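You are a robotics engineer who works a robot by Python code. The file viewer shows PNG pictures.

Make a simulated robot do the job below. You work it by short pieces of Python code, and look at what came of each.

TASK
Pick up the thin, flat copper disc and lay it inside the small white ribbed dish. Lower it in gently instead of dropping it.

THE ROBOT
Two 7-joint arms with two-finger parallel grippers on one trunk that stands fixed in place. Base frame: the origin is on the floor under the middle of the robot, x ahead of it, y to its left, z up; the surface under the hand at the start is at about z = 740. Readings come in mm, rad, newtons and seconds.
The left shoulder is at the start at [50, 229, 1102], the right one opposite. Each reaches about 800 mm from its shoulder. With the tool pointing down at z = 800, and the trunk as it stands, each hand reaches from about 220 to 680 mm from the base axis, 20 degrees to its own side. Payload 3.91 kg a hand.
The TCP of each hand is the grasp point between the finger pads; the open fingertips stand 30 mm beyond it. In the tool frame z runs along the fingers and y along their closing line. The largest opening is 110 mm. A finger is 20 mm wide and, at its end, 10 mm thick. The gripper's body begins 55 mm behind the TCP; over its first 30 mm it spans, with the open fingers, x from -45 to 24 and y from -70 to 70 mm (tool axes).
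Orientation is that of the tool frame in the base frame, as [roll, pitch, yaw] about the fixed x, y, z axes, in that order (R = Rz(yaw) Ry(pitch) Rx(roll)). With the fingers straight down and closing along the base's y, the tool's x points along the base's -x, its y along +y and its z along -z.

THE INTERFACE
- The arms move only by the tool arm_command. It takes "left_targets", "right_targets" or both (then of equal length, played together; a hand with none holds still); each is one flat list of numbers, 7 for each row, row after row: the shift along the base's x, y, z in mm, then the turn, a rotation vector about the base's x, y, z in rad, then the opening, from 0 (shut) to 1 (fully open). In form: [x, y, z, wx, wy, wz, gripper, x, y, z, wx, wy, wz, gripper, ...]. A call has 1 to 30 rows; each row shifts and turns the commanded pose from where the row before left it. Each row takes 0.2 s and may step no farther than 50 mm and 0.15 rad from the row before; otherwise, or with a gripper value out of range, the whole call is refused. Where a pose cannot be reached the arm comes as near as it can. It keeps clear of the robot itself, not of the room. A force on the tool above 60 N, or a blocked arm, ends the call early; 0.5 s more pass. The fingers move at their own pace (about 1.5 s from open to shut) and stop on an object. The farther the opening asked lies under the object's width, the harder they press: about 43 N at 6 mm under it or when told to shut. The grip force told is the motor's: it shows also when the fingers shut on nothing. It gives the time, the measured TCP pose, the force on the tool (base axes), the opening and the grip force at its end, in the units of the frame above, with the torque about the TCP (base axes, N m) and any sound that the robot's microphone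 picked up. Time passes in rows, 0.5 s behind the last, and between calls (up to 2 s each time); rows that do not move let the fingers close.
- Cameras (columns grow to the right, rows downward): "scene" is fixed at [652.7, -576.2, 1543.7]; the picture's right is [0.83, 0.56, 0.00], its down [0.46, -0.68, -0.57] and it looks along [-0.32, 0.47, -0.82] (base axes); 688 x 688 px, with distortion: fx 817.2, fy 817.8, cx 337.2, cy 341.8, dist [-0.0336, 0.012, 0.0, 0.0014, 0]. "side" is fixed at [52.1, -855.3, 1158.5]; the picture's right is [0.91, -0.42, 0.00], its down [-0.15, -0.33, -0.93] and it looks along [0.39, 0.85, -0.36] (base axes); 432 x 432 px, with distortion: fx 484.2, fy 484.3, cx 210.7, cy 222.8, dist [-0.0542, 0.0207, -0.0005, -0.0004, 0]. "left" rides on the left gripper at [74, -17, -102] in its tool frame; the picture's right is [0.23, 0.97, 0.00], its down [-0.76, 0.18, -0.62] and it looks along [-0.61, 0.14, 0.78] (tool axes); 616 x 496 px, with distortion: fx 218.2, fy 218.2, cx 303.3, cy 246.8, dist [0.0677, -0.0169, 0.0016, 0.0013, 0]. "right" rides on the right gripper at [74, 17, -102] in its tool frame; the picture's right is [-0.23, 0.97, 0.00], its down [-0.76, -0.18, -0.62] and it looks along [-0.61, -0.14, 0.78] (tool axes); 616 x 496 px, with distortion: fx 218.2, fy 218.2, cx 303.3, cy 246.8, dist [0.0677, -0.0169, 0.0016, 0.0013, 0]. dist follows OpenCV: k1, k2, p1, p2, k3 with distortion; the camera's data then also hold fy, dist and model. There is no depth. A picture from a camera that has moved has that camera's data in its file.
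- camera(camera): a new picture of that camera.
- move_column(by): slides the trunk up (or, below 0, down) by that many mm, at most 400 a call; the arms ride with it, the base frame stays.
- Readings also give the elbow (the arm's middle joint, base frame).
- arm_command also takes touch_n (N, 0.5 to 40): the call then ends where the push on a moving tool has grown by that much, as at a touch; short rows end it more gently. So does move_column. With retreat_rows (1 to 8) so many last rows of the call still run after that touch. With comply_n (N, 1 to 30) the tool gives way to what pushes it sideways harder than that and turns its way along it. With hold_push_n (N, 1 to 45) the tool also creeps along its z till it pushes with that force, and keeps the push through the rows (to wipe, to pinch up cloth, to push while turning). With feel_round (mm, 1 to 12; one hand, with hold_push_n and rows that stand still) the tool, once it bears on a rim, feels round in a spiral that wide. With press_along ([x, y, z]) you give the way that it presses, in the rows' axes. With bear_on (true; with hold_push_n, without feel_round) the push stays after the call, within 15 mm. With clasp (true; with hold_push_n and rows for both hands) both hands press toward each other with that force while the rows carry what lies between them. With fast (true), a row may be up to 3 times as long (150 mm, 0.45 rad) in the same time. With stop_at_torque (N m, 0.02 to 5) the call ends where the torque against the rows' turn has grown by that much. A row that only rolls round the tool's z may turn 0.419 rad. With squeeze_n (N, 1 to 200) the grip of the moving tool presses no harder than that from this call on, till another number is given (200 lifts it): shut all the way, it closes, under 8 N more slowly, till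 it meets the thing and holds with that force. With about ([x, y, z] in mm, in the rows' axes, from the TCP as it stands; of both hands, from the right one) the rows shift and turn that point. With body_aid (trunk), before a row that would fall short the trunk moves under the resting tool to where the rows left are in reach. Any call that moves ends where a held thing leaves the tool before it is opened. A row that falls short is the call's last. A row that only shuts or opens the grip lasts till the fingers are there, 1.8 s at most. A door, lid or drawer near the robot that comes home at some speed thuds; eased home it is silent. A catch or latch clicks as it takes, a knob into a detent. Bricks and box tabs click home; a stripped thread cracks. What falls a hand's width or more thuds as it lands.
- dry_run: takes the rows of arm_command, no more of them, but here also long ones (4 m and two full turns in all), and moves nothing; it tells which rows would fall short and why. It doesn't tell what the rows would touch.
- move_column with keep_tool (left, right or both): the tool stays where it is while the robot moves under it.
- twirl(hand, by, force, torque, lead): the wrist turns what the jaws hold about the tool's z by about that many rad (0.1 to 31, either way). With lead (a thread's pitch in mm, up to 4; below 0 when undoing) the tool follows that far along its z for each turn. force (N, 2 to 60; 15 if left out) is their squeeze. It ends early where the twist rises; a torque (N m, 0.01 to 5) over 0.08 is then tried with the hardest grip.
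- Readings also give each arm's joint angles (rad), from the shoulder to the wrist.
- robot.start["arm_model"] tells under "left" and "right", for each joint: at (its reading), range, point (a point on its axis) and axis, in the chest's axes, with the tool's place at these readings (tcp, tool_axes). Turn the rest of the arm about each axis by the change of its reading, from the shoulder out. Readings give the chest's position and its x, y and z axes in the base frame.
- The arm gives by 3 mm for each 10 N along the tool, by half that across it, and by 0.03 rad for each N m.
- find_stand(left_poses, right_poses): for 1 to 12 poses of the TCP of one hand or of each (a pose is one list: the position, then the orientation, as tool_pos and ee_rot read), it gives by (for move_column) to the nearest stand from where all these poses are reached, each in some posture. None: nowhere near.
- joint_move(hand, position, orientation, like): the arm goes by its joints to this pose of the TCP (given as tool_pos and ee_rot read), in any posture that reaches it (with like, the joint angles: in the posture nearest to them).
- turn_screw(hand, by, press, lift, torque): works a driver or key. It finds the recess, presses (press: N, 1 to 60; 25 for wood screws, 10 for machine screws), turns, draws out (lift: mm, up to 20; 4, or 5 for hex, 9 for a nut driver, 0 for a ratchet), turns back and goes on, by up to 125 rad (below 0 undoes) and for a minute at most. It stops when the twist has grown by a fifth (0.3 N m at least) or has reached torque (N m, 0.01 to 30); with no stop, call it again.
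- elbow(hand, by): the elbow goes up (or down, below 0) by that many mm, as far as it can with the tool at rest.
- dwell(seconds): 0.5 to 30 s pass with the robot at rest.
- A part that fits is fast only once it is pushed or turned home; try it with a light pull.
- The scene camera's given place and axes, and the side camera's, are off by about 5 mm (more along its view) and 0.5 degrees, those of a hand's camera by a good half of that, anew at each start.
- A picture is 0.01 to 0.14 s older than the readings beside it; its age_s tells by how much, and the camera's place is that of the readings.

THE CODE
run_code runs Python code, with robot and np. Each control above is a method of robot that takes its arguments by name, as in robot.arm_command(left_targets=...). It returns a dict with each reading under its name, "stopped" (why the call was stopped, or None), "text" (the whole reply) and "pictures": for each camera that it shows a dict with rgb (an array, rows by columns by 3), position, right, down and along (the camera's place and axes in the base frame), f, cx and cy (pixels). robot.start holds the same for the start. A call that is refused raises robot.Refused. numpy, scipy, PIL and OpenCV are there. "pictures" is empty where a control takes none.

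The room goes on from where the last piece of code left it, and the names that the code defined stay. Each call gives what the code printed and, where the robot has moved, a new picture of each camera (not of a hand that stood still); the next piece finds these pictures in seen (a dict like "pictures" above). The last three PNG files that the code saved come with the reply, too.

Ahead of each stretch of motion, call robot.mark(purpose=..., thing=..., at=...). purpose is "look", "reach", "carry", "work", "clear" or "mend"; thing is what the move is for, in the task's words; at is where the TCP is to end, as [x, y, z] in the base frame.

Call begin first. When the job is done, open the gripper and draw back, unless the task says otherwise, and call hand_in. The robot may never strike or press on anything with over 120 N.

Request:
begin()

```text
The code runs in /workdir/runs/start0.
time_s: 0.0
left_tool_pos: [462.6, 7.9, 1009.3]
left_ee_rot: [-3.141, 0.0, -3.141]
left_ft_force: [-0.1, 1.3, 0.9]
left_torque: [-0.01, 0.01, -0.02]
left_gripper_width: 109.8
left_finger_force: 0.2
left_joint angles: [1.826, 0.241, -1.602, 1.473, -1.328, 1.625, -1.906]
left_elbow: [346.0, 284.3, 1179.7]
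right_tool_pos: [319.2, -389.7, 1063.6]
right_ee_rot: [3.141, 0.0, 3.141]
right_ft_force: [0.6, 0.1, 0.0]
right_torque: [0.0, -0.03, 0.01]
right_gripper_width: 109.9
right_finger_force: 0.1
right_joint angles: [0.136, 1.841, 0.227, 2.065, -1.155, 1.752, -2.597]
right_elbow: [59.2, -527.9, 1188.7]
trunk travel left (down, up): [-322.0, 181.0]
chest position: [-1.0, -1.3, 1102.0]
chest axes: [[1.0, 0.0, 0.0], [0.0, 1.0, 0.0], [0.0, 0.0, 1.0]]
at 0 s; pictures: scene, right, left, side
```

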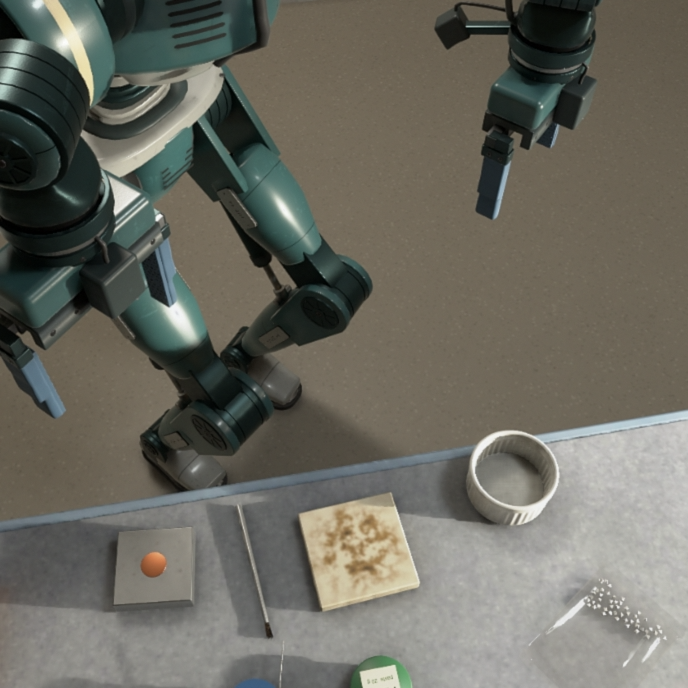

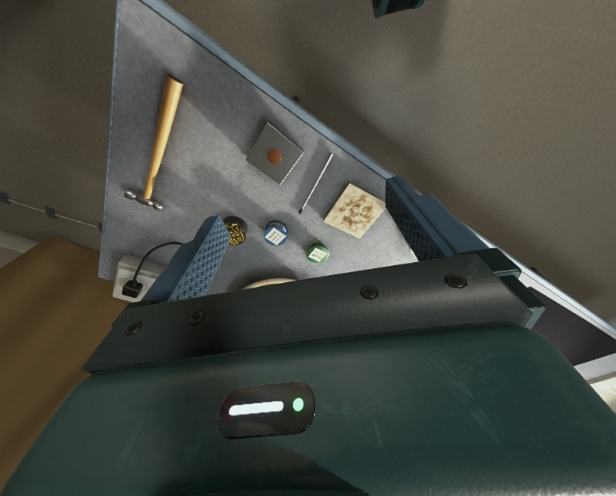

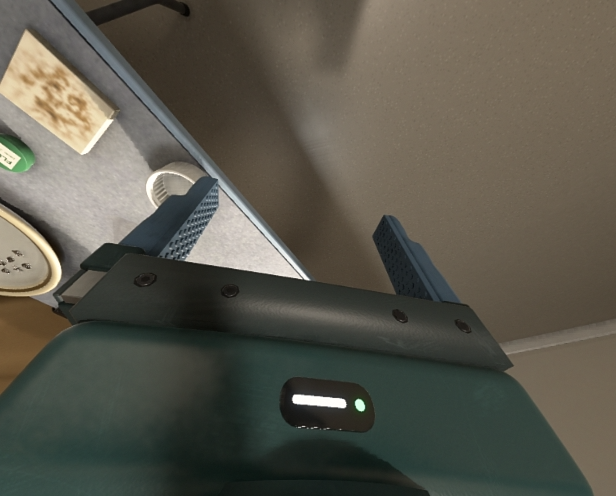

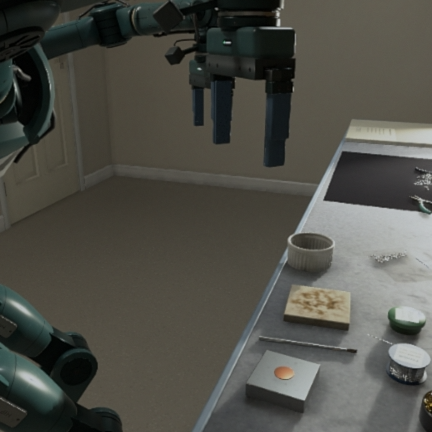

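```python
import cv2
from PIL import Image
P=robot.start['pictures']
for k,v in P.items():
    print(k,{a:(b if a!='rgb' else b.shape) for a,b in v.items()})
print(robot.start.keys())
print(robot.start['arm_model'])
def crop(p,box,s,name):
    im=Image.fromarray(p['rgb']).crop(box)
    im=im.resize((im.width*s,im.height*s),Image.BICUBIC); im.save(name)
crop(P['scene'],(100,510,210,620),8,'a.png')
crop(P['side'],(235,335,335,420),9,'b.png')
crop(P['right'],(235,110,315,195),10,'c.png')
```

```text
scene {'position': array([ 652.7, -576.2, 1543.7]), 'right': array([0.8266, 0.5628, 0.    ]), 'down': array([ 0.4619, -0.6783, -0.5715]), 'along': array([-0.3217,  0.4724, -0.8206]), 'f': 817.2, 'cx': 337.2, 'cy': 341.8, 'fy': 817.8, 'dist': array([-0.0336,  0.012 ,  0.    ,  0.0014,  0.    ]), 'model': 'radial', 'age_s': 0.034, 'rgb': (688, 688, 3)}
right {'position': array([ 243.3, -373.1, 1165.4]), 'right': array([2.276e-01, 9.738e-01, 2.000e-04]), 'down': array([ 0.7624, -0.1784,  0.622 ]), 'along': array([ 0.6057, -0.1415, -0.7829]), 'f': 218.2, 'cx': 303.3, 'cy': 246.8, 'fy': 218.2, 'dist': array([ 0.0677, -0.0169,  0.0016,  0.0013,  0.    ]), 'model': 'radial', 'age_s': 0.014, 'rgb': (496, 616, 3)}
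left {'position': array([ 387.9,  -10.4, 1111.3]), 'right': array([-2.287e-01,  9.735e-01,  9.000e-04]), 'down': array([0.762 , 0.1784, 0.6226]), 'along': array([ 0.6059,  0.1431, -0.7826]), 'f': 218.2, 'cx': 303.3, 'cy': 246.8, 'fy': 218.2, 'dist': array([ 0.0677, -0.0169,  0.0016,  0.0013,  0.    ]), 'model': 'radial', 'age_s': 0.021, 'rgb': (496, 616, 3)}
side {'position': array([  52.1, -855.3, 1158.5]), 'right': array([ 0.9078, -0.4193,  0.    ]), 'down': array([-0.1521, -0.3292, -0.9319]), 'along': array([ 0.3908,  0.846 , -0.3626]), 'f': 484.2, 'cx': 210.7, 'cy': 222.8, 'fy': 484.3, 'dist': array([-0.0542,  0.0207, -0.0005, -0.0004,  0.    ]), 'model': 'radial', 'age_s': 0.028, 'rgb': (432, 432, 3)}
dict_keys(['stopped', 'text', 'time_s', 'left_tool_pos', 'left_ee_rot', 'left_ft_force', 'left_torque', 'left_gripper_width', 'left_finger_force', 'left_joint angles', 'left_elbow', 'right_tool_pos', 'right_ee_rot', 'right_ft_force', 'right_torque', 'right_gripper_width', 'right_finger_force', 'right_joint angles', 'right_elbow', 'trunk travel left (down, up)', 'chest position', 'chest axes', 'pictures', 'arm_model'])
{'left': {'at': [1.82544, 0.24033, -1.60169, 1.47306, -1.32732, 1.62455, -1.9059], 'range': [[-1.15192, 2.96706], [-0.40143, 2.56563], [-2.56563, 2.56563], [0.03491, 2.51327], [-2.86234, 2.86234], [-2.00713, 2.00713], [-3.00197, 3.00197]], 'point': [[50.0, 164.6, 0.0], [50.0, 229.0, 0.0], [137.4, 251.1, 22.8], [346.1, 283.4, 76.4], [395.9, 199.5, 86.4], [463.0, 7.1, 97.4], [462.9, 7.1, 42.4]], 'axis': [[0.0, -1.0, 0.0], [-0.2519, 0.0, 0.9678], [-0.9399, -0.238, -0.2446], [0.2446, 0.03, -0.9691], [-0.3286, 0.943, -0.0537], [0.9443, 0.329, -0.0001], [0.0002, 0.0, 1.0]], 'slides': [False, False, False, False, False, False, False], 'tcp': [462.9, 7.1, -92.6],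 'tool_axes': [[-1.0, -0.0002, 0.0002], [-0.0002, 1.0, 0.0], [-0.0002, 0.0, -1.0]]}, 'right': {'at': [0.13596, 1.84045, 0.22742, 2.06472, -1.15523, 1.75249, -2.59688], 'range': [[-1.15192, 2.96706], [-0.40143, 2.56563], [-2.56563, 2.56563], [0.03491, 2.51327], [-2.86234, 2.86234], [-2.00713, 2.00713], [-3.00197, 3.00197]], 'point': [[50.0, -164.6, 0.0], [50.0, -229.0, 0.0], [46.6, -318.6, 24.5], [57.5, -526.6, 88.8], [146.5, -494.0, 114.1], [318.1, -390.0, 150.9], [318.1, -390.0, 95.9]], 'axis': [[0.0, -1.0, 0.0], [-0.9908, 0.0, -0.1355], [-0.0361, -0.9639, 0.264], [-0.3507, 0.2596, 0.8998], [0.8411, 0.5099, 0.1807], [-0.5184, 0.8551, -0.0001], [0.0, -0.0001, -1.0]], 'slides': [False, False, False, False, False, False, False], 'tcp': [318.1, -390.0, -39.1], 'tool_axes': [[-1.0, -0.0002, 0.0], [-0.0002, 1.0, -0.0001], [0.0, -0.0001, -1.0]]}}
at 0 s; pictures: a.png, b.png, c.png
```

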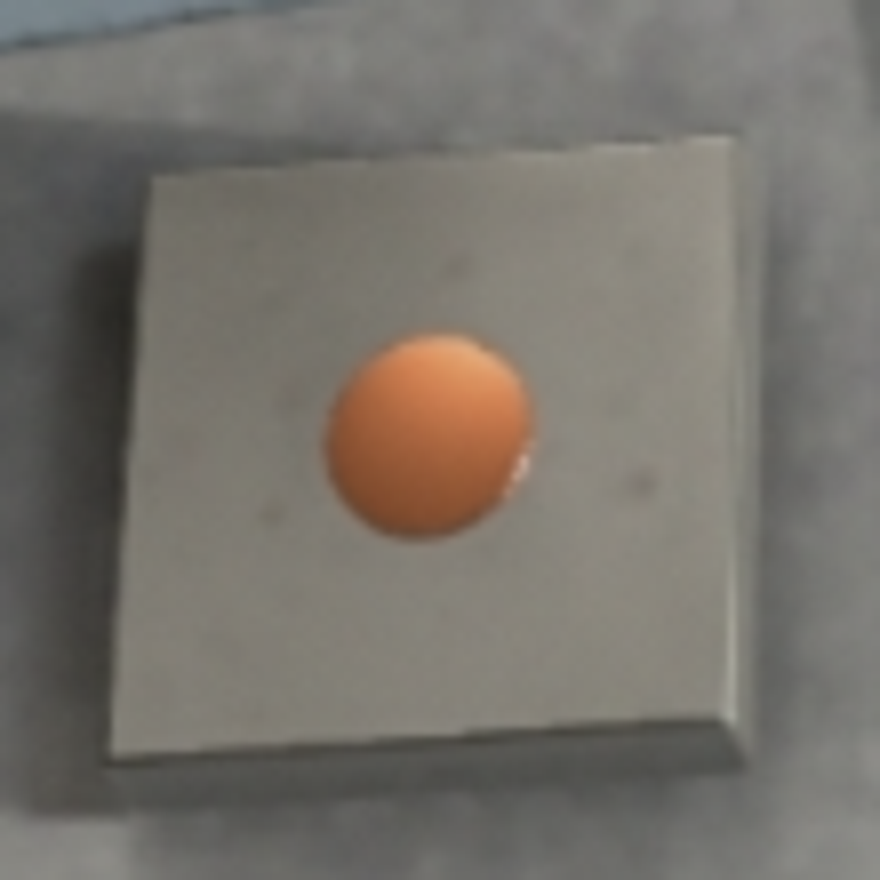

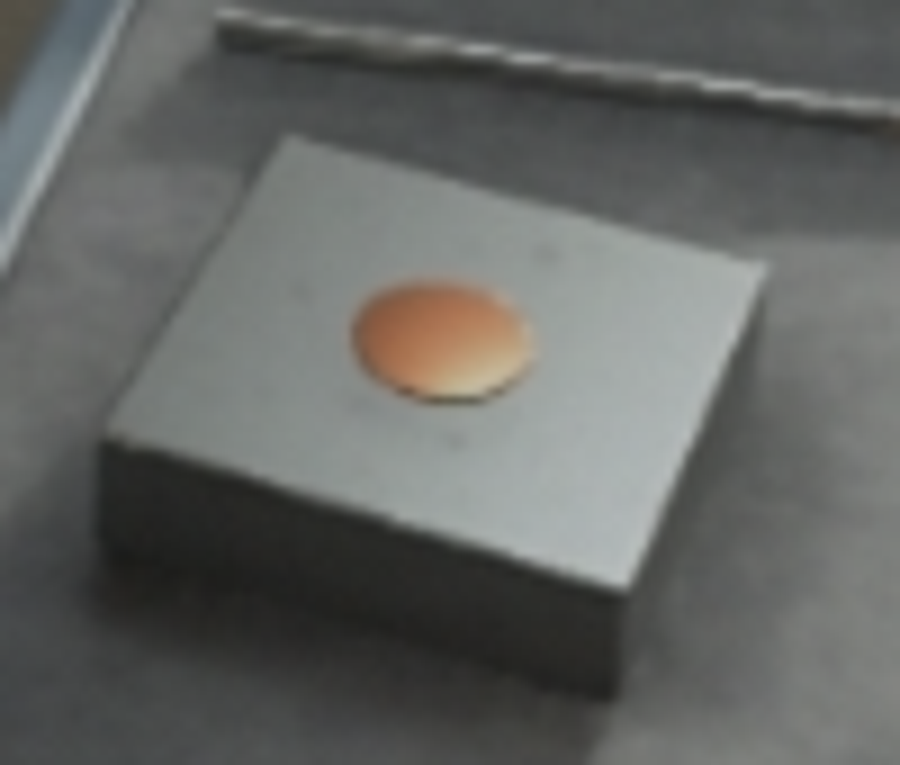

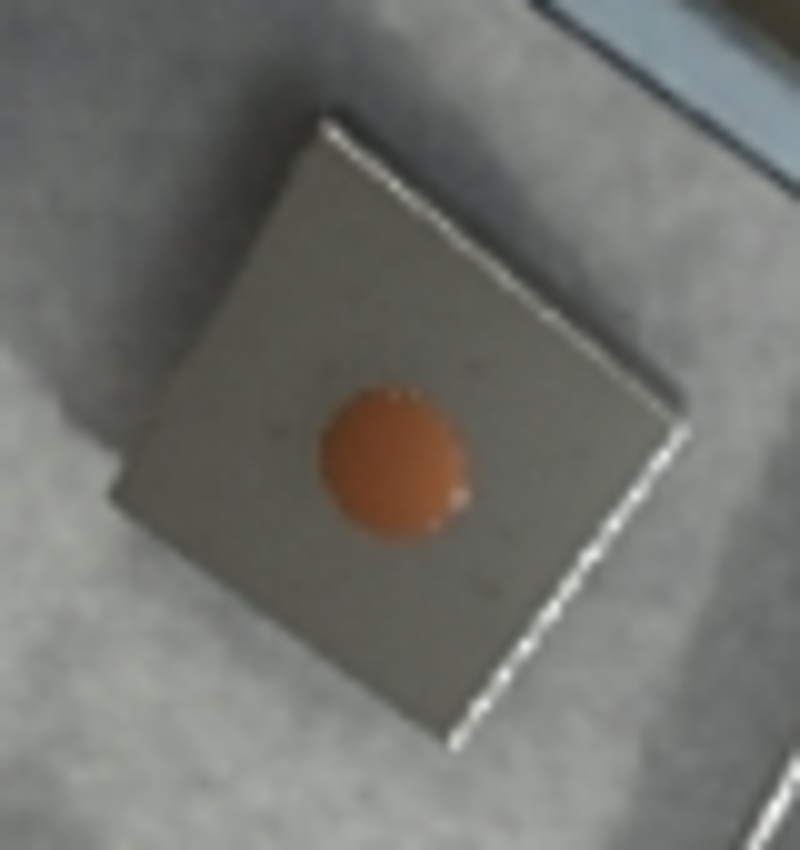

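```python
def K(p): return np.array([[p['f'],0,p['cx']],[0,p.get('fy',p['f']),p['cy']],[0,0,1.]])
def Rm(p): return np.array([p['right'],p['down'],p['along']]).T
def ray(p,uv):
    n=cv2.undistortPointsIter(np.array([[uv]],float),K(p),np.array(p['dist'],float),None,None,(3,100,1e-9))[0,0]
    d=Rm(p)@np.array([n[0],n[1],1]); return np.array(p['position'],float),d/np.linalg.norm(d)
def onz(p,uv,z):
    o,d=ray(p,uv); return o+d*(z-o[2])/d[2]
def proj(p,X):
    X=np.atleast_2d(np.array(X,float)); Xc=(X-p['position'])@Rm(p)
    return cv2.projectPoints(Xc,np.zeros(3),np.zeros(3),K(p),np.array(p['dist'],float))[0][:,0]
def tri(obs):
    A=np.zeros((3,3));b=np.zeros(3);rs=[ray(p,uv) for p,uv in obs]
    for o,d in rs:
        M=np.eye(3)-np.outer(d,d);A+=M;b+=M@o
    X=np.linalg.solve(A,b)
    return X,[round(float(np.linalg.norm(np.cross(X-o,d))),1) for o,d in rs]
sc=lambda x,y:(100+x/8-.5,510+y/8-.5)
sd=lambda x,y:(235+x/9-.5,335+y/9-.5)
rt=lambda x,y:(235+x/10-.5,110+y/10-.5)
S,D,R,L=P['scene'],P['side'],P['right'],P['left']
pts={'disc':(sc(429,436),sd(443,340),rt(393,465)),
'c1':(sc(152,178),sd(104,436),rt(325,120)),
'c2':(sc(733,138),sd(290,135),rt(688,424)),
'c3':(sc(730,716),sd(768,265),rt(452,748)),
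'c4':(sc(110,760),sd(625,592),rt(110,495))}
for k,(a,b,c) in pts.items():
    print(k,tri([(S,a),(D,b),(R,c)]),tri([(S,a),(R,c)])[0].round(1),tri([(D,b),(R,c)])[0].round(1))
    print('   ',onz(S,a,760).round(1),onz(D,b,760).round(1),onz(R,c,760).round(1))
crop(S,(455,420,575,540),7,'a.png')
crop(D,(275,222,345,282),12,'b.png')
crop(L,(135,150,225,230),10,'c.png')
```

```text
disc (array([ 344.31230356, -447.90286533,  764.61210019]), [2.9, 3.3, 1.8]) [ 345.4 -449.2  761.2] [ 341.7 -448.4  768.2]
    [ 345.5 -448.   760. ] [ 346.2 -439.8  760. ] [ 345.1 -450.5  760. ]
c1 (array([ 292.84110903, -442.66005764,  762.58270667]), [2.4, 2.6, 1.6]) [ 293.5 -443.6  759.8] [ 291.  -443.3  765.4]
    [ 294.3 -442.6  760. ] [ 293.1 -437.4  760. ] [ 292.8 -444.7  760. ]
c2 (array([ 349.95174082, -396.54261301,  763.29754865]), [2.7, 3.1, 1.5]) [ 350.9 -397.4  759.2] [ 347.4 -397.3  766.9]
    [ 351.5 -396.8  760. ] [ 351.4 -389.2  760. ] [ 350.3 -398.1  760. ]
c3 (array([ 396.32079823, -453.05230828,  763.41700449]), [3.3, 3.7, 2.0]) [ 397.7 -454.6  759.3] [ 392.7 -453.6  767.7]
    [ 398.5 -453.6  760. ] [ 398.  -445.7  760. ] [ 396.9 -455.7  760. ]
c4 (array([ 338.83689776, -499.07082451,  762.98946181]), [2.8, 2.9, 1.4]) [ 339.5 -500.7  759.1] [ 336.6 -498.9  766.1]
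    [ 340.5 -500.   760. ] [ 340.  -493.3  760. ] [ 338.8 -501.2  760. ]
at 0 s; pictures: a.png, b.png, c.png
```

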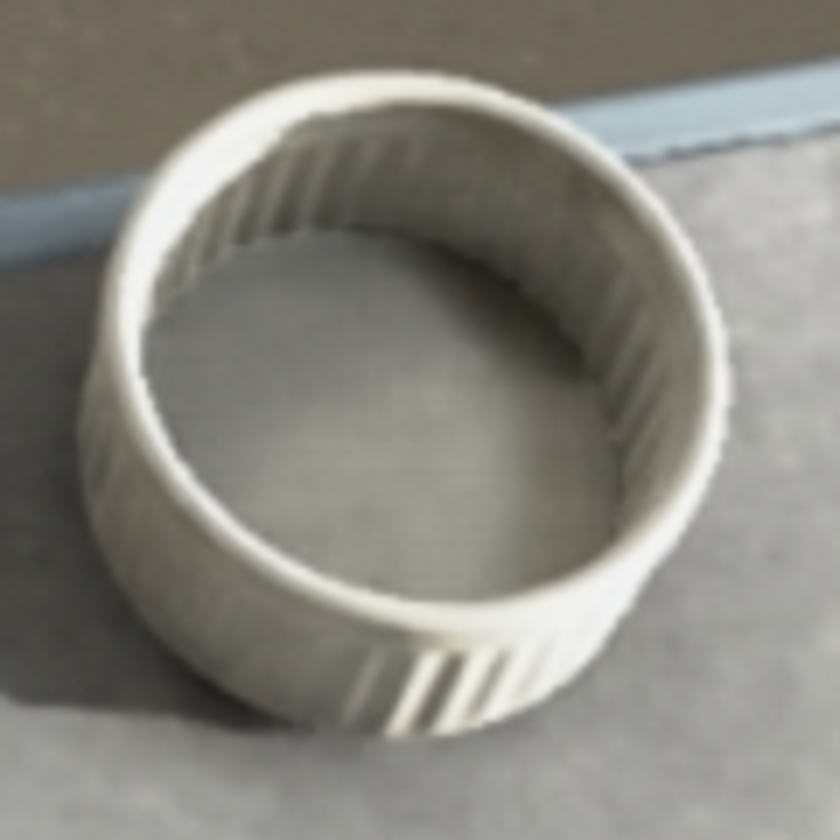

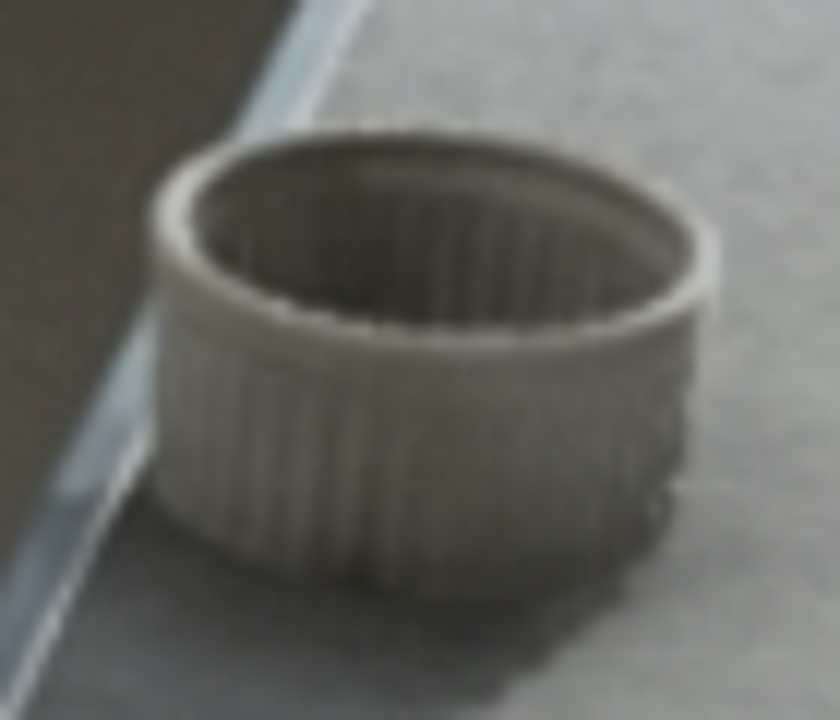

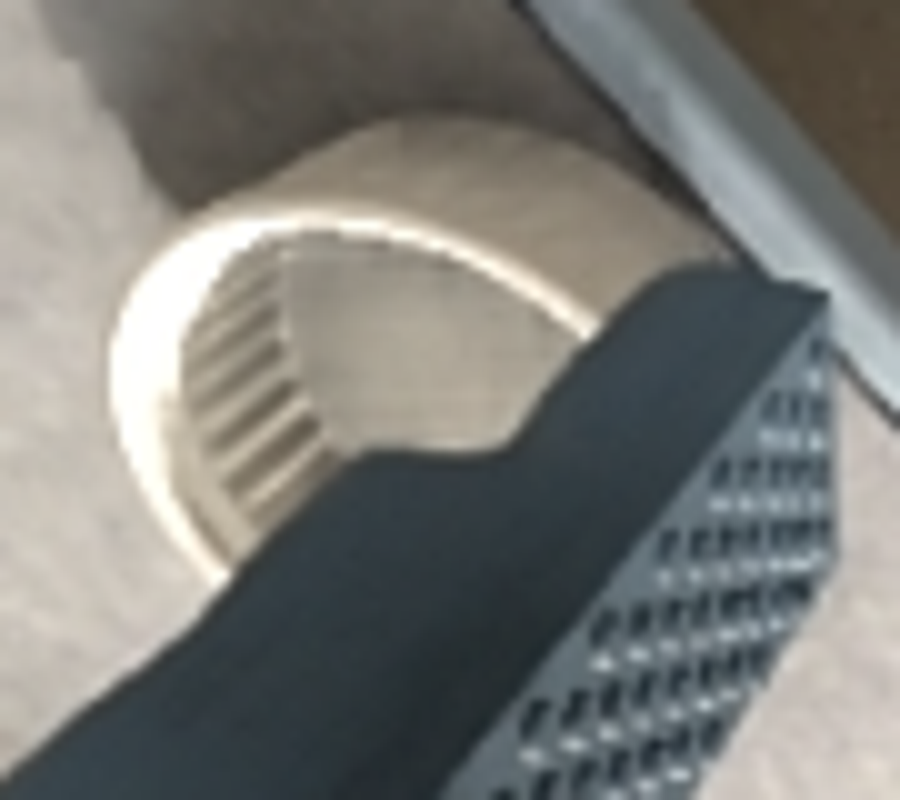

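```python
from scipy.optimize import least_squares
s2=lambda x,y:(455+x/7-.5,420+y/7-.5)
d2=lambda x,y:(275+x/12-.5,222+y/12-.5)
l2=lambda x,y:(135+x/10-.5,150+y/10-.5)
# rim crest
so=[s2(*p) for p in [(400,84),(520,103),(620,165),(690,265),(718,380),(690,500),(600,583),(470,616),(340,595),(230,527),(155,430),(126,310),(160,190),(260,112)]]
do=[d2(*p) for p in [(170,215),(230,155),(400,133),(560,155),(670,205),(708,260),(650,315),(500,343),(350,328),(230,280)]]
lo=[l2(*p) for p in [(590,330),(500,270),(400,228),(300,215),(200,240),(135,320),(125,410),(160,500),(220,575)]]
def res(q,obs):
    out=[]
    for p,pp in obs:
        for uv in pp:
            X=onz(p,uv,q[2]); out.append(np.hypot(*(X[:2]-q[:2]))-q[3])
    return out
for obs in ([(S,so),(D,do),(L,lo)],[(S,so),(L,lo)],[(S,so),(D,do)]):
    r=least_squares(res,[570,-170,780,40],args=(obs,));print(r.x.round(1),np.std(r.fun))
for z in (775,780,785):
    for o in [(S,so),(D,do),(L,lo)]:
        r=least_squares(lambda q:res([q[0],q[1],z,q[2]] and np.array([q[0],q[1],z,q[2]]),[o]),[570,-170,40]);print(z,r.x.round(1),np.std(r.fun).round(2))
# base outer, floor
bo=[s2(*p) for p in [(80,440),(100,545),(170,640),(280,715),(400,738),(500,715)]]
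fl=[s2(*p) for p in [(160,310),(220,255),(330,228),(430,240),(520,290),(585,365),(620,450)]]
for z in (740,745,750):
    for pp in (bo,fl):
        r=least_squares(lambda q:res(np.array([q[0],q[1],z,q[2]]),[(S,pp)]),[570,-170,40]);print(z,r.x.round(1),np.std(r.fun).round(2))
def disc_contour(p,box,s=8):
    im=np.array(Image.fromarray(p['rgb']).crop(box).resize(((box[2]-box[0])*s,(box[3]-box[1])*s),Image.BICUBIC)).astype(float)
    m=im[...,0]-im[...,2]
    bg=np.median(m); fg=np.median(m[m>bg+35])
    mk=(m>(bg+fg)/2).astype(np.uint8)
    c=max(cv2.findContours(mk,cv2.RETR_EXTERNAL,cv2.CHAIN_APPROX_NONE)[0],key=cv2.contourArea)[:,0]
    return (c[::8]+.5)/s-.5+box[:2]
def circ(p,pp,z):
    X=np.array([onz(p,uv,z) for uv in pp])[:,:2]
    r=least_squares(lambda q:np.linalg.norm(X-q[:2],axis=1)-q[2],[*X.mean(0),12]);return r.x.round(2),np.std(r.fun).round(2)
cS=disc_contour(S,(125,535,180,590));cR=disc_contour(R,(260,140,290,172))
print(circ(S,cS,761),circ(R,cR,761))
# block height
for top,bot in [(sd(625,592),sd(618,700)),(sd(104,436),sd(100,545))]:
    X=onz(D,top,765); o,d=ray(D,bot); t=np.dot(X[:2]-o[:2],d[:2])/np.dot(d[:2],d[:2]); print(765-(o+t*d)[2])
crop(R,(150,150,560,340),3,'a.png')
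crop(D,(170,0,310,180),6,'b.png')
crop(S,(0,180,200,430),4,'c.png')
```

```text
[ 590.  -165.8  788.5   43.1] 3.7588986532623325
[ 592.9 -167.4  784.1   43.8] 1.3823469844481082
[ 590.9 -165.3  788.1   42.8] 4.263286020682022
775 [ 593.3 -161.9   43.7] 0.41
775 [ 605.4 -135.    43.8] 0.6
775 [ 595.1 -174.5   43.3] 0.21
780 [ 593.7 -164.6   43.4] 0.41
780 [ 598.2 -144.4   43.2] 0.59
780 [ 592.  -172.1   42.6] 0.2
785 [ 594.1 -167.2   43.1] 0.41
785 [ 591.  -153.8   42.6] 0.58
785 [ 588.9 -169.6   42. ] 0.2
740 [ 593.  -167.4   43.1] 0.28
740 [ 592.4 -164.4   38.3] 0.23
745 [ 593.4 -170.    42.8] 0.27
745 [ 592.7 -167.    38.1] 0.23
750 [ 593.8 -172.5   42.6] 0.27
750 [ 593.1 -169.5   37.8] 0.23
(array([ 345.8 , -447.63,   12.41]), np.float64(0.12)) (array([ 345.19, -449.96,   12.33]), np.float64(0.16))
17.80737706456307
18.59406436411905
at 0 s; pictures: a.png, b.png, c.png
```

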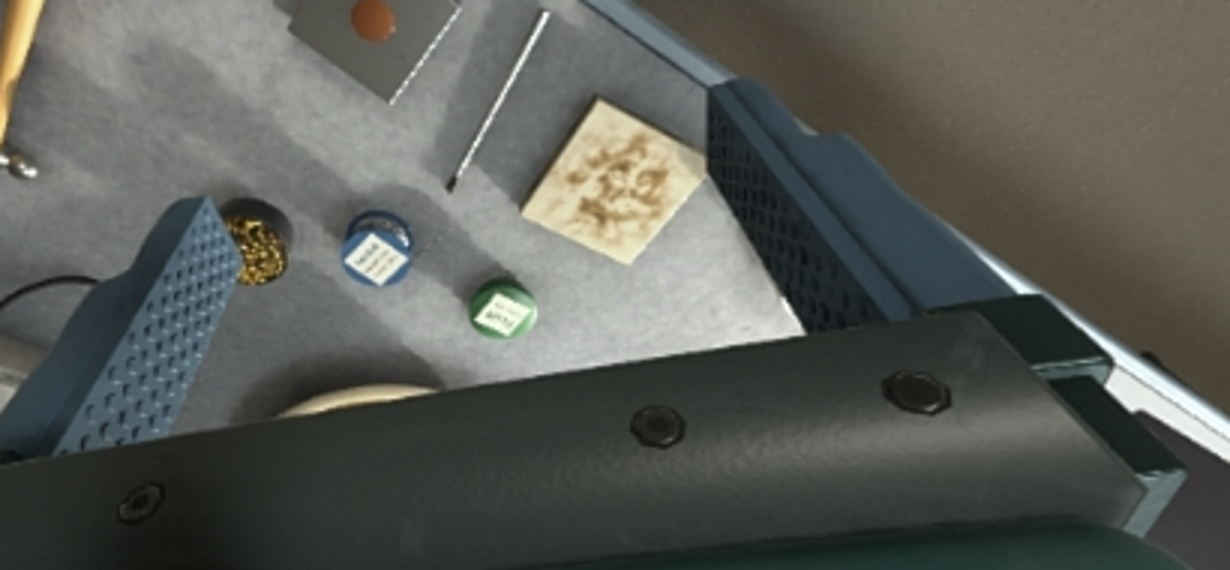

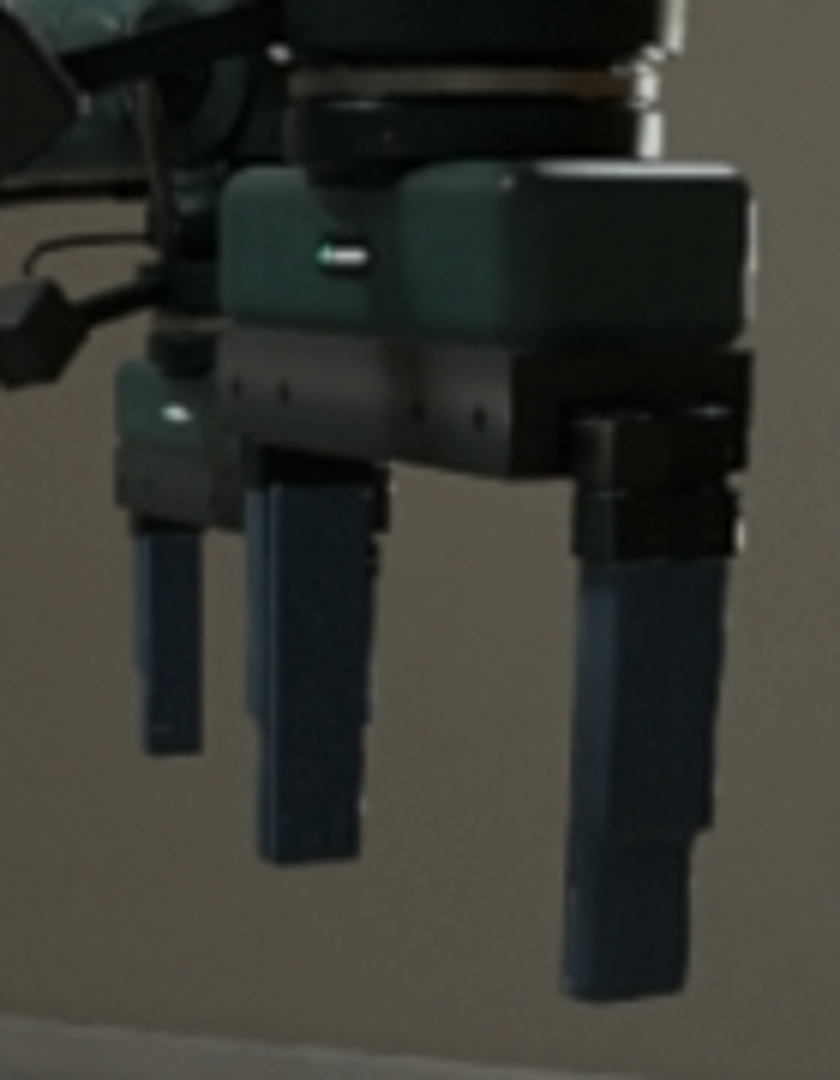

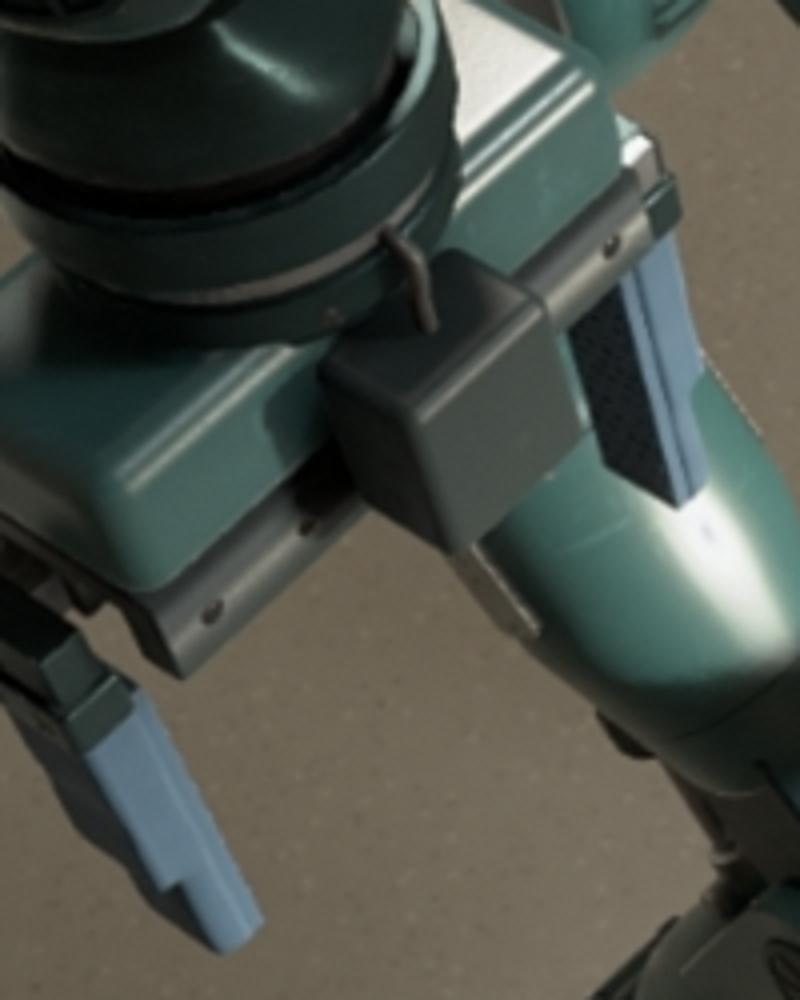

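```python
from scipy.spatial.transform import Rotation as Rot
p0=np.array(robot.start['right_tool_pos'])
W=[p0,np.array([345,-449,825]),np.array([345,-449,787]),np.array([345,-449,850]),np.array([592,-168,850]),np.array([592,-168,772]),np.array([592,-168,900])]
rows=[]
for a,b in zip(W[:-1],W[1:]): rows+=list(map(float,b-a))+[0,0,0,0.36]
r=robot.dry_run(right_targets=rows);print(r['text'])
```

```text
every row is in reach
at 0 s; pictures: scene, side
```

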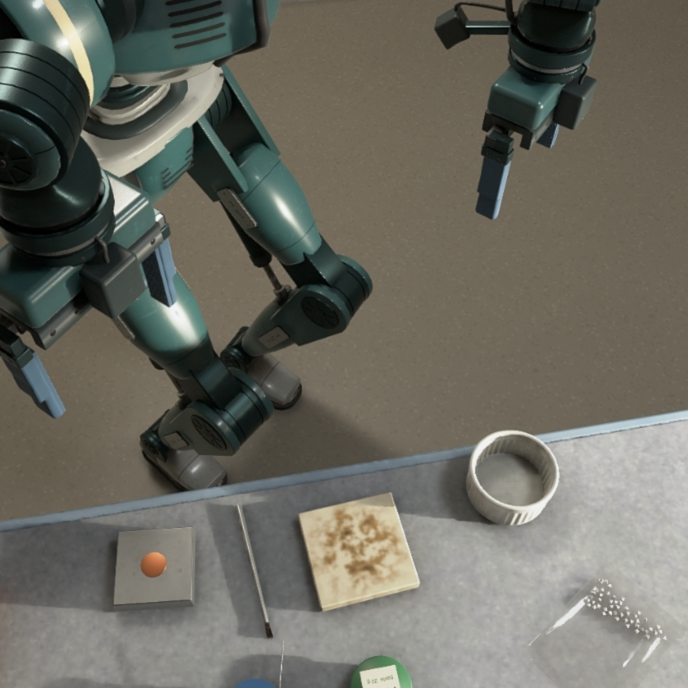

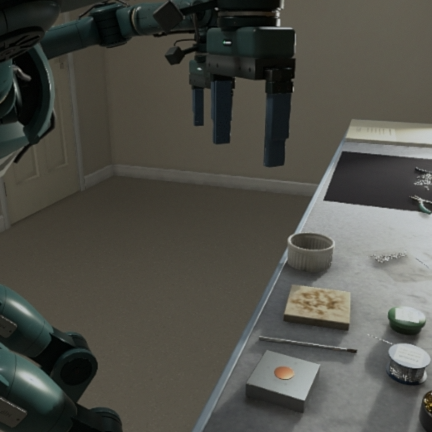

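```python
def show(r):
    for k in ['time_s','stopped','right_tool_pos','right_ee_rot','right_ft_force','right_torque','right_gripper_width','right_finger_force','chest position']:
        print(k,r.get(k))
def ease(n):
    t=np.linspace(0,1,n+1);return 3*t**2-2*t**3
def rows_from(path,g,w=(0,0,0)):
    d=np.diff(path,axis=0);out=[]
    for i,x in enumerate(d): out+=list(map(float,x))+[float(a)/len(d) for a in w]+[float(g)]
    return out
tgt=np.array([345,-449,810.])
robot.mark(purpose='reach',thing='copper disc',at=[345,-449,789])
s=ease(12)
path=p0+np.outer(s,tgt-p0)
r=robot.arm_command(right_targets=rows_from(path,40/110));print(r['text'])
```

```text
time_s: 2.9
left_tool_pos: [462.6, 7.9, 1009.3]
left_ee_rot: [-3.141, 0.0, -3.141]
left_ft_force: [-0.1, 0.1, 1.0]
left_torque: [-0.01, -0.02, 0.01]
left_gripper_width: 109.8
left_finger_force: 0.0
left_joint angles: [1.826, 0.241, -1.602, 1.473, -1.328, 1.625, -1.906]
left_elbow: [346.0, 284.3, 1179.7]
right_tool_pos: [343.7, -448.0, 810.3]
right_ee_rot: [3.141, 0.0, 3.141]
right_ft_force: [0.6, -0.1, 0.8]
right_torque: [-0.04, 0.0, -0.03]
right_gripper_width: 40.4
right_finger_force: 0.0
right_joint angles: [0.202, 1.539, -0.517, 1.927, -1.714, 1.288, -2.754]
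right_elbow: [69.5, -536.4, 1084.9]
right joints allow a turn about the tool's z of: [5.76, -0.175]
trunk travel left (down, up): [-322.0, 181.0]
chest position: [-1.0, -1.3, 1102.0]
chest axes: [[1.0, 0.0, 0.0], [0.0, 1.0, 0.0], [0.0, 0.0, 1.0]]
at 3 s; pictures: scene, right, side
```

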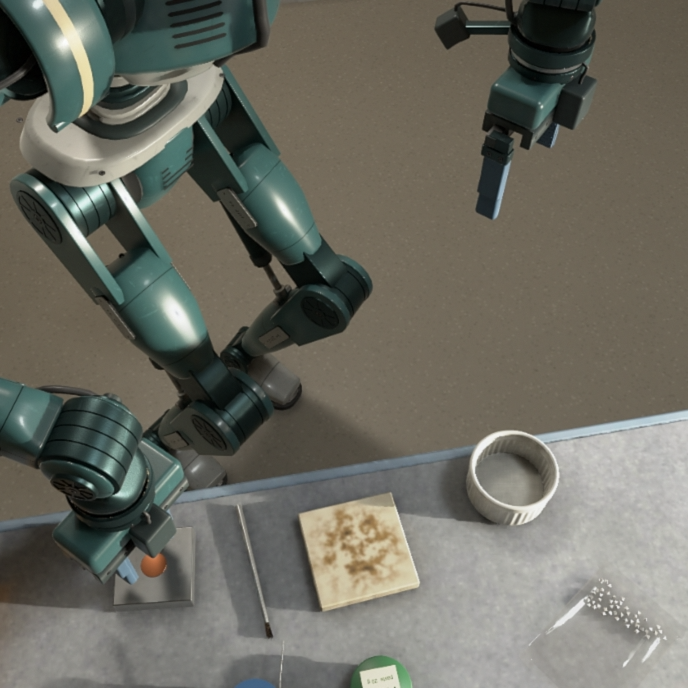

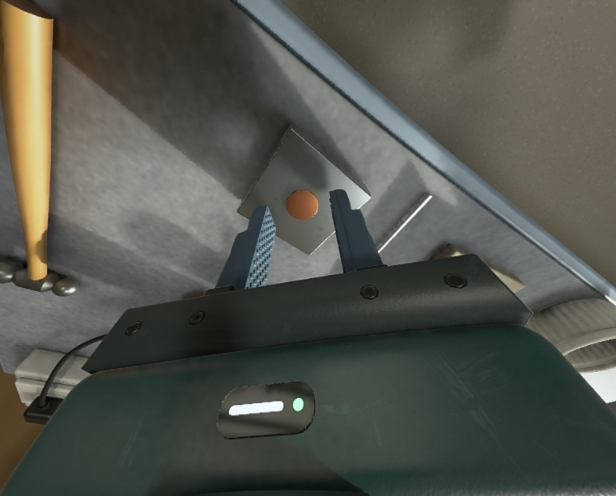

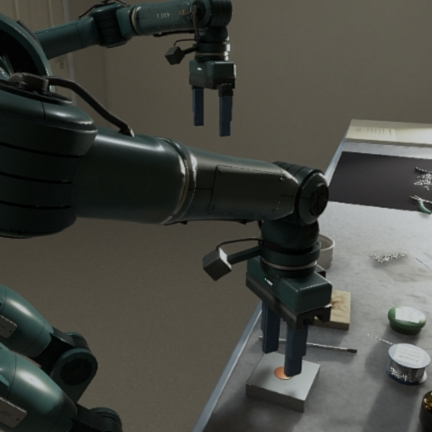

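```python
R1=seen['right'];D1=seen['side'];S1=seen['scene']
tcp=np.array(r['right_tool_pos'])
c1=disc_contour(R1,(278,180,328,230))
for z in (758,760,762): print(z,circ(R1,c1,z),circ(R,cR,z))
def overlay(p,box,s,pts,name,gain=1):
    im=np.array(Image.fromarray(p['rgb']).crop(box).resize(((box[2]-box[0])*s,(box[3]-box[1])*s),Image.BICUBIC))
    im=np.clip(im.astype(float)*gain,0,255).astype(np.uint8)
    for uv in proj(p,pts):
        q=((uv-box[:2]+.5)*s).astype(int);cv2.circle(im,tuple(map(int,q)),3,(255,0,0),-1)
    Image.fromarray(im).save(name)
w=r['right_gripper_width']/2
tips=[tcp+[a,b,-30] for a in(-10,10) for b in (-w,w,-w-10,w+10)]
overlay(R1,(225,115,390,270),6,tips,'a.png',1.5)
overlay(D1,(235,325,335,420),9,tips,'b.png',1.5)
overlay(S1,(95,510,210,620),8,tips,'c.png',1.3)
```

```text
758 (array([ 349.25, -450.53,   12.68]), np.float64(0.1)) (array([ 345.95, -450.53,   12.42]), np.float64(0.16))
760 (array([ 348.22, -450.28,   12.52]), np.float64(0.09)) (array([ 345.44, -450.15,   12.36]), np.float64(0.16))
762 (array([ 347.2 , -450.03,   12.35]), np.float64(0.09)) (array([ 344.94, -449.77,   12.3 ]), np.float64(0.16))
at 3 s; pictures: a.png, b.png, c.png
```

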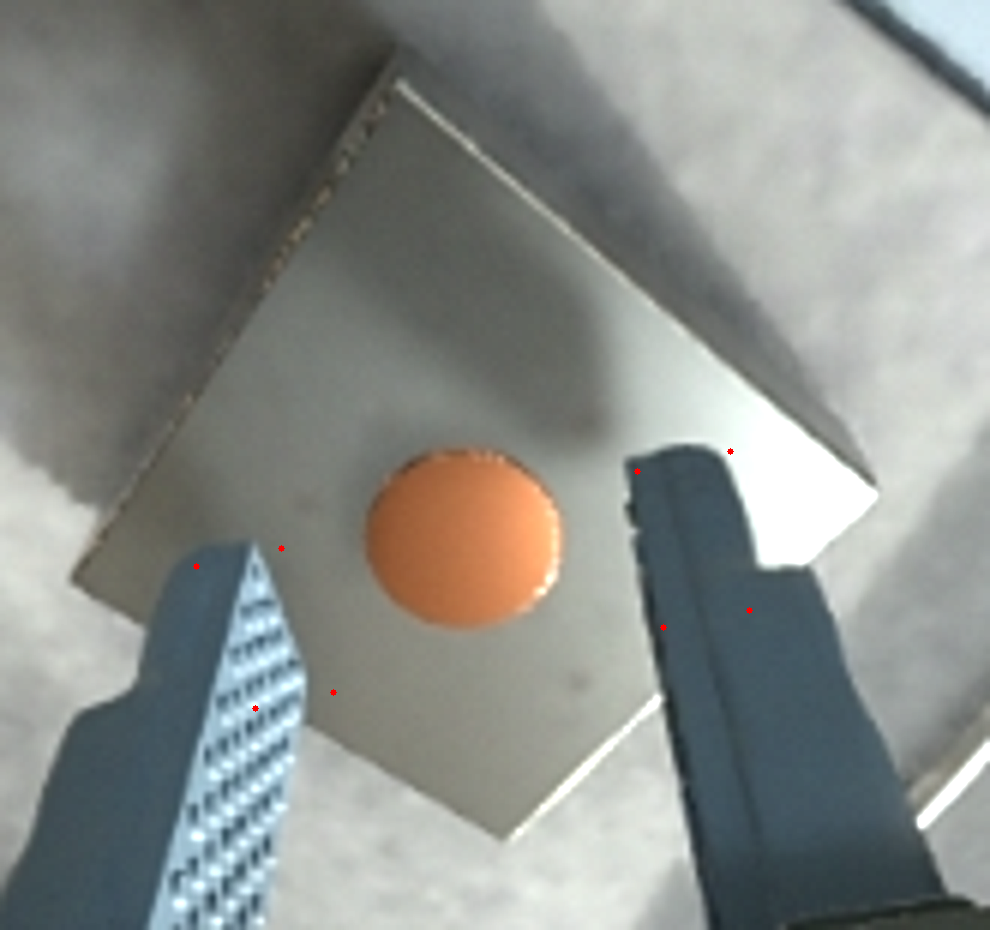

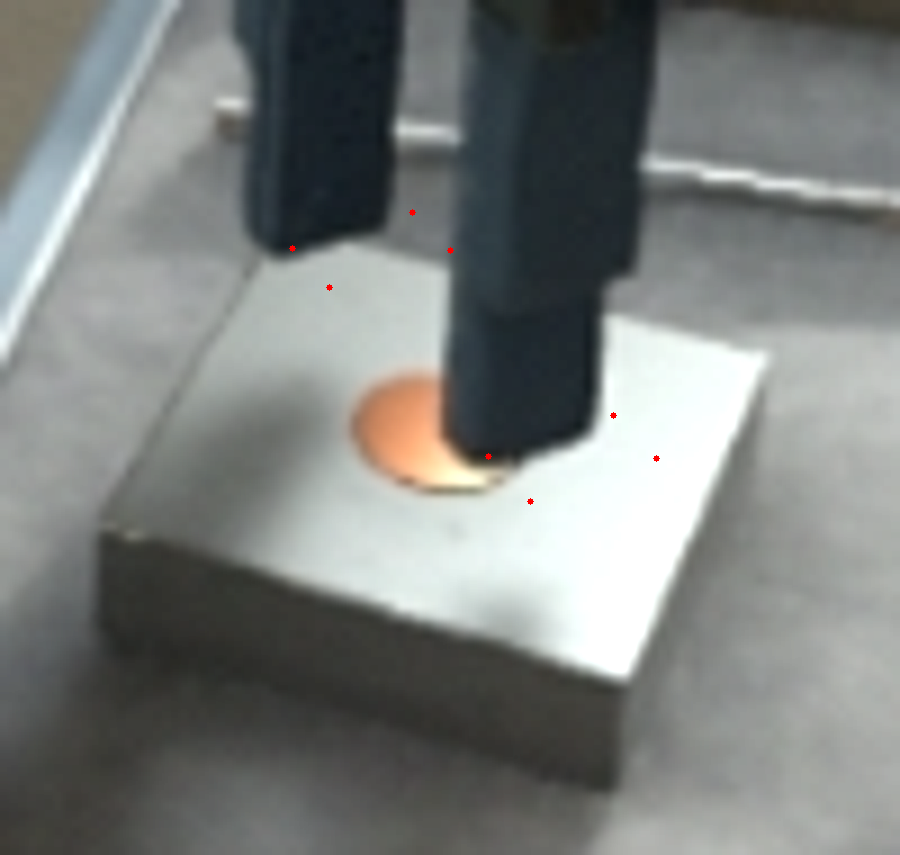

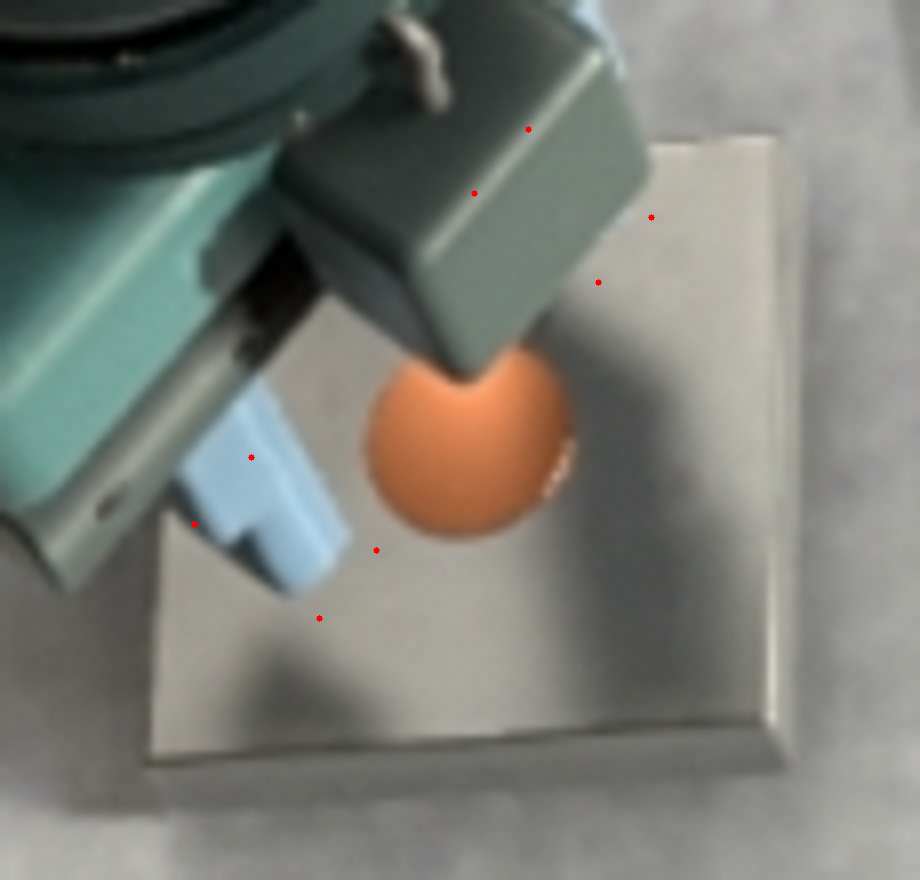

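```python
r1=lambda x,y:(225+x/6-.5,115+y/6-.5)
r0=lambda x,y:(150+x/3-.5,150+y/3-.5)
d1=lambda x,y:(235+x/9-.5,325+y/9-.5)
s1=lambda x,y:(95+x/8-.5,510+y/8-.5)
s0=lambda x,y:(x/4-.5,180+y/4-.5)
def adj(p,e):
    q=dict(p);M=Rm(p);q['position']=p['position']+M@e[:3]
    M2=M@Rot.from_rotvec(e[3:6]).as_matrix();q['right'],q['down'],q['along']=M2.T;return q
known=[('r',R1,r1(253,540),tcp+[-10,-w,-30]),('r',R1,r1(305,672),tcp+[10,-w,-30]),('r',R1,r1(626,460),tcp+[-10,w,-30]),
('r',R,r0(207,196),p0+[-10,-55,-30]),('r',R,r0(243,263),p0+[10,-55,-30]),('r',R,r0(709,87),p0+[-10,55,-30]),('r',R,r0(706,173),p0+[10,55,-30]),
('s',S,s1(353,538),tcp+[10,-w,-30]),('s',S,s0(264,922),p0+[10,-55,-30]),('s',S,s0(681,508),p0+[10,55,-30]),
('d',D,d1(280,260),tcp+[-10,w,-30]),('d',D,d1(390,230),tcp+[10,w,-30]),('d',D,d1(597,437),tcp+[10,-w-10,-30])]
c1n={'c1':r1(398,79),'c2':r1(880,492),'c3':r1(506,842),'c4':r1(70,580),'disc':tuple(proj(R1,[348.22,-450.28,760])[0])}
names=['disc','c1','c2','c3','c4']
def fres(x):
    E={'r':x[0:6],'s':x[6:12],'d':x[12:18],'l':x[18:24]};out=[]
    for k,e in E.items():
        f=.55 if k in 'rl' else 1
        out+=list(e[:3]/(3.5*f))+list(e[3:]/(0.006*f))
    for k,p,uv,X in known: out+=list((proj(adj(p,E[k]),X)[0]-uv)/0.9)
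    zb=x[24]
    for i,n in enumerate(names):
        X=[x[25+2*i],x[26+2*i],zb+(0.8 if n=='disc' else 0)]
        for k,p,uv in [('s',S,pts[n][0]),('d',D,pts[n][1]),('r',R,pts[n][2]),('r',R1,c1n[n])]:
            out+=list((proj(adj(p,E[k]),X)[0]-uv)/0.4)
    out+=list(np.array(res(x[35:39],[(adj(S,E['s']),so),(adj(D,E['d']),do),(adj(L,E['l']),lo)]))/0.8)
    return np.array(out)
x0=np.r_[np.zeros(24),760,345,-449,293,-443,351,-397,397,-454,339,-500,592,-168,784,43]
fit=least_squares(fres,x0,x_scale=np.r_[np.tile([1,1,1,.002,.002,.002],4),np.ones(15)])
np.set_printoptions(suppress=True,precision=3)
print(fit.x[:24].reshape(4,6));print(fit.x[24:]);print(np.std(fit.fun),np.sqrt(np.diag(np.linalg.inv(fit.jac.T@fit.jac)))[24:]);print(fit.fun[24:50])
```

```text
[[ 2.281  0.911  3.387 -0.007  0.002 -0.003]
 [-2.37   3.633  7.786  0.001  0.002 -0.009]
 [ 2.497  1.041  1.096 -0.002  0.009 -0.   ]
 [-0.538  2.892  0.244 -0.003 -0.001 -0.002]]
[ 760.75   350.579 -448.378  299.062 -443.452  355.846 -397.389  402.094
 -453.769  345.035 -499.729  593.212 -169.411  787.335   42.376]
0.8859907771811045 [0.553 0.384 0.304 0.322 0.303 0.404 0.328 0.468 0.339 0.389 0.341 1.076
 1.087 1.217 0.194]
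[ 0.122 -2.828  0.723  0.268 -1.332 -2.519  0.62   1.115  1.372  1.866
  0.001  2.159  0.669  2.106 -0.318 -0.993  0.324 -0.52  -1.285  1.682
 -1.079  1.309  0.251  0.447  0.042  0.533]
at 3 s; pictures: none, as the robot has not moved
```

```python
robot.mark(purpose='reach',thing='copper disc',at=[350,-448.5,790])
g=40/110
st=[[2.5,-.2,-4],[2.2,-.2,-4.5],[1.2,-.1,-4],[.2,0,-2.5],[0,0,-1.3]]+[[0,0,-.6]]*15
rows=[]
for a in st: rows+=a+[0,0,0,g]
r=robot.arm_command(right_targets=rows,touch_n=2.5);print(r['text'])
```

```text
time_s: 6.0
left_tool_pos: [462.6, 8.0, 1009.2]
left_ee_rot: [-3.141, 0.0, -3.141]
left_ft_force: [0.2, 0.3, 0.4]
left_torque: [-0.01, 0.02, -0.01]
left_gripper_width: 109.8
left_finger_force: 0.1
left_joint angles: [1.826, 0.241, -1.602, 1.473, -1.326, 1.625, -1.906]
left_elbow: [346.0, 284.3, 1179.7]
right_tool_pos: [348.8, -450.3, 790.0]
right_ee_rot: [3.141, 0.0, 3.141]
right_ft_force: [-0.2, 1.2, 0.1]
right_torque: [-0.02, 0.0, 0.02]
right_gripper_width: 40.4
right_finger_force: 0.1
right_joint angles: [0.202, 1.473, -0.529, 1.881, -1.766, 1.293, -2.768]
right_elbow: [76.2, -535.3, 1066.4]
right joints allow a turn about the tool's z of: [5.76, -0.175]
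trunk travel left (down, up): [-322.0, 181.0]
chest position: [-1.0, -1.2, 1101.9]
chest axes: [[1.0, 0.0, 0.0], [0.0, 1.0, -0.0001], [0.0, 0.0001, 1.0]]
stopped in row 13 (right hand): the force on the tool changed by as much as was asked; the commanded pose now lies on the row's line, as far along as the tool got
at 6 s; pictures: scene, right, side
```

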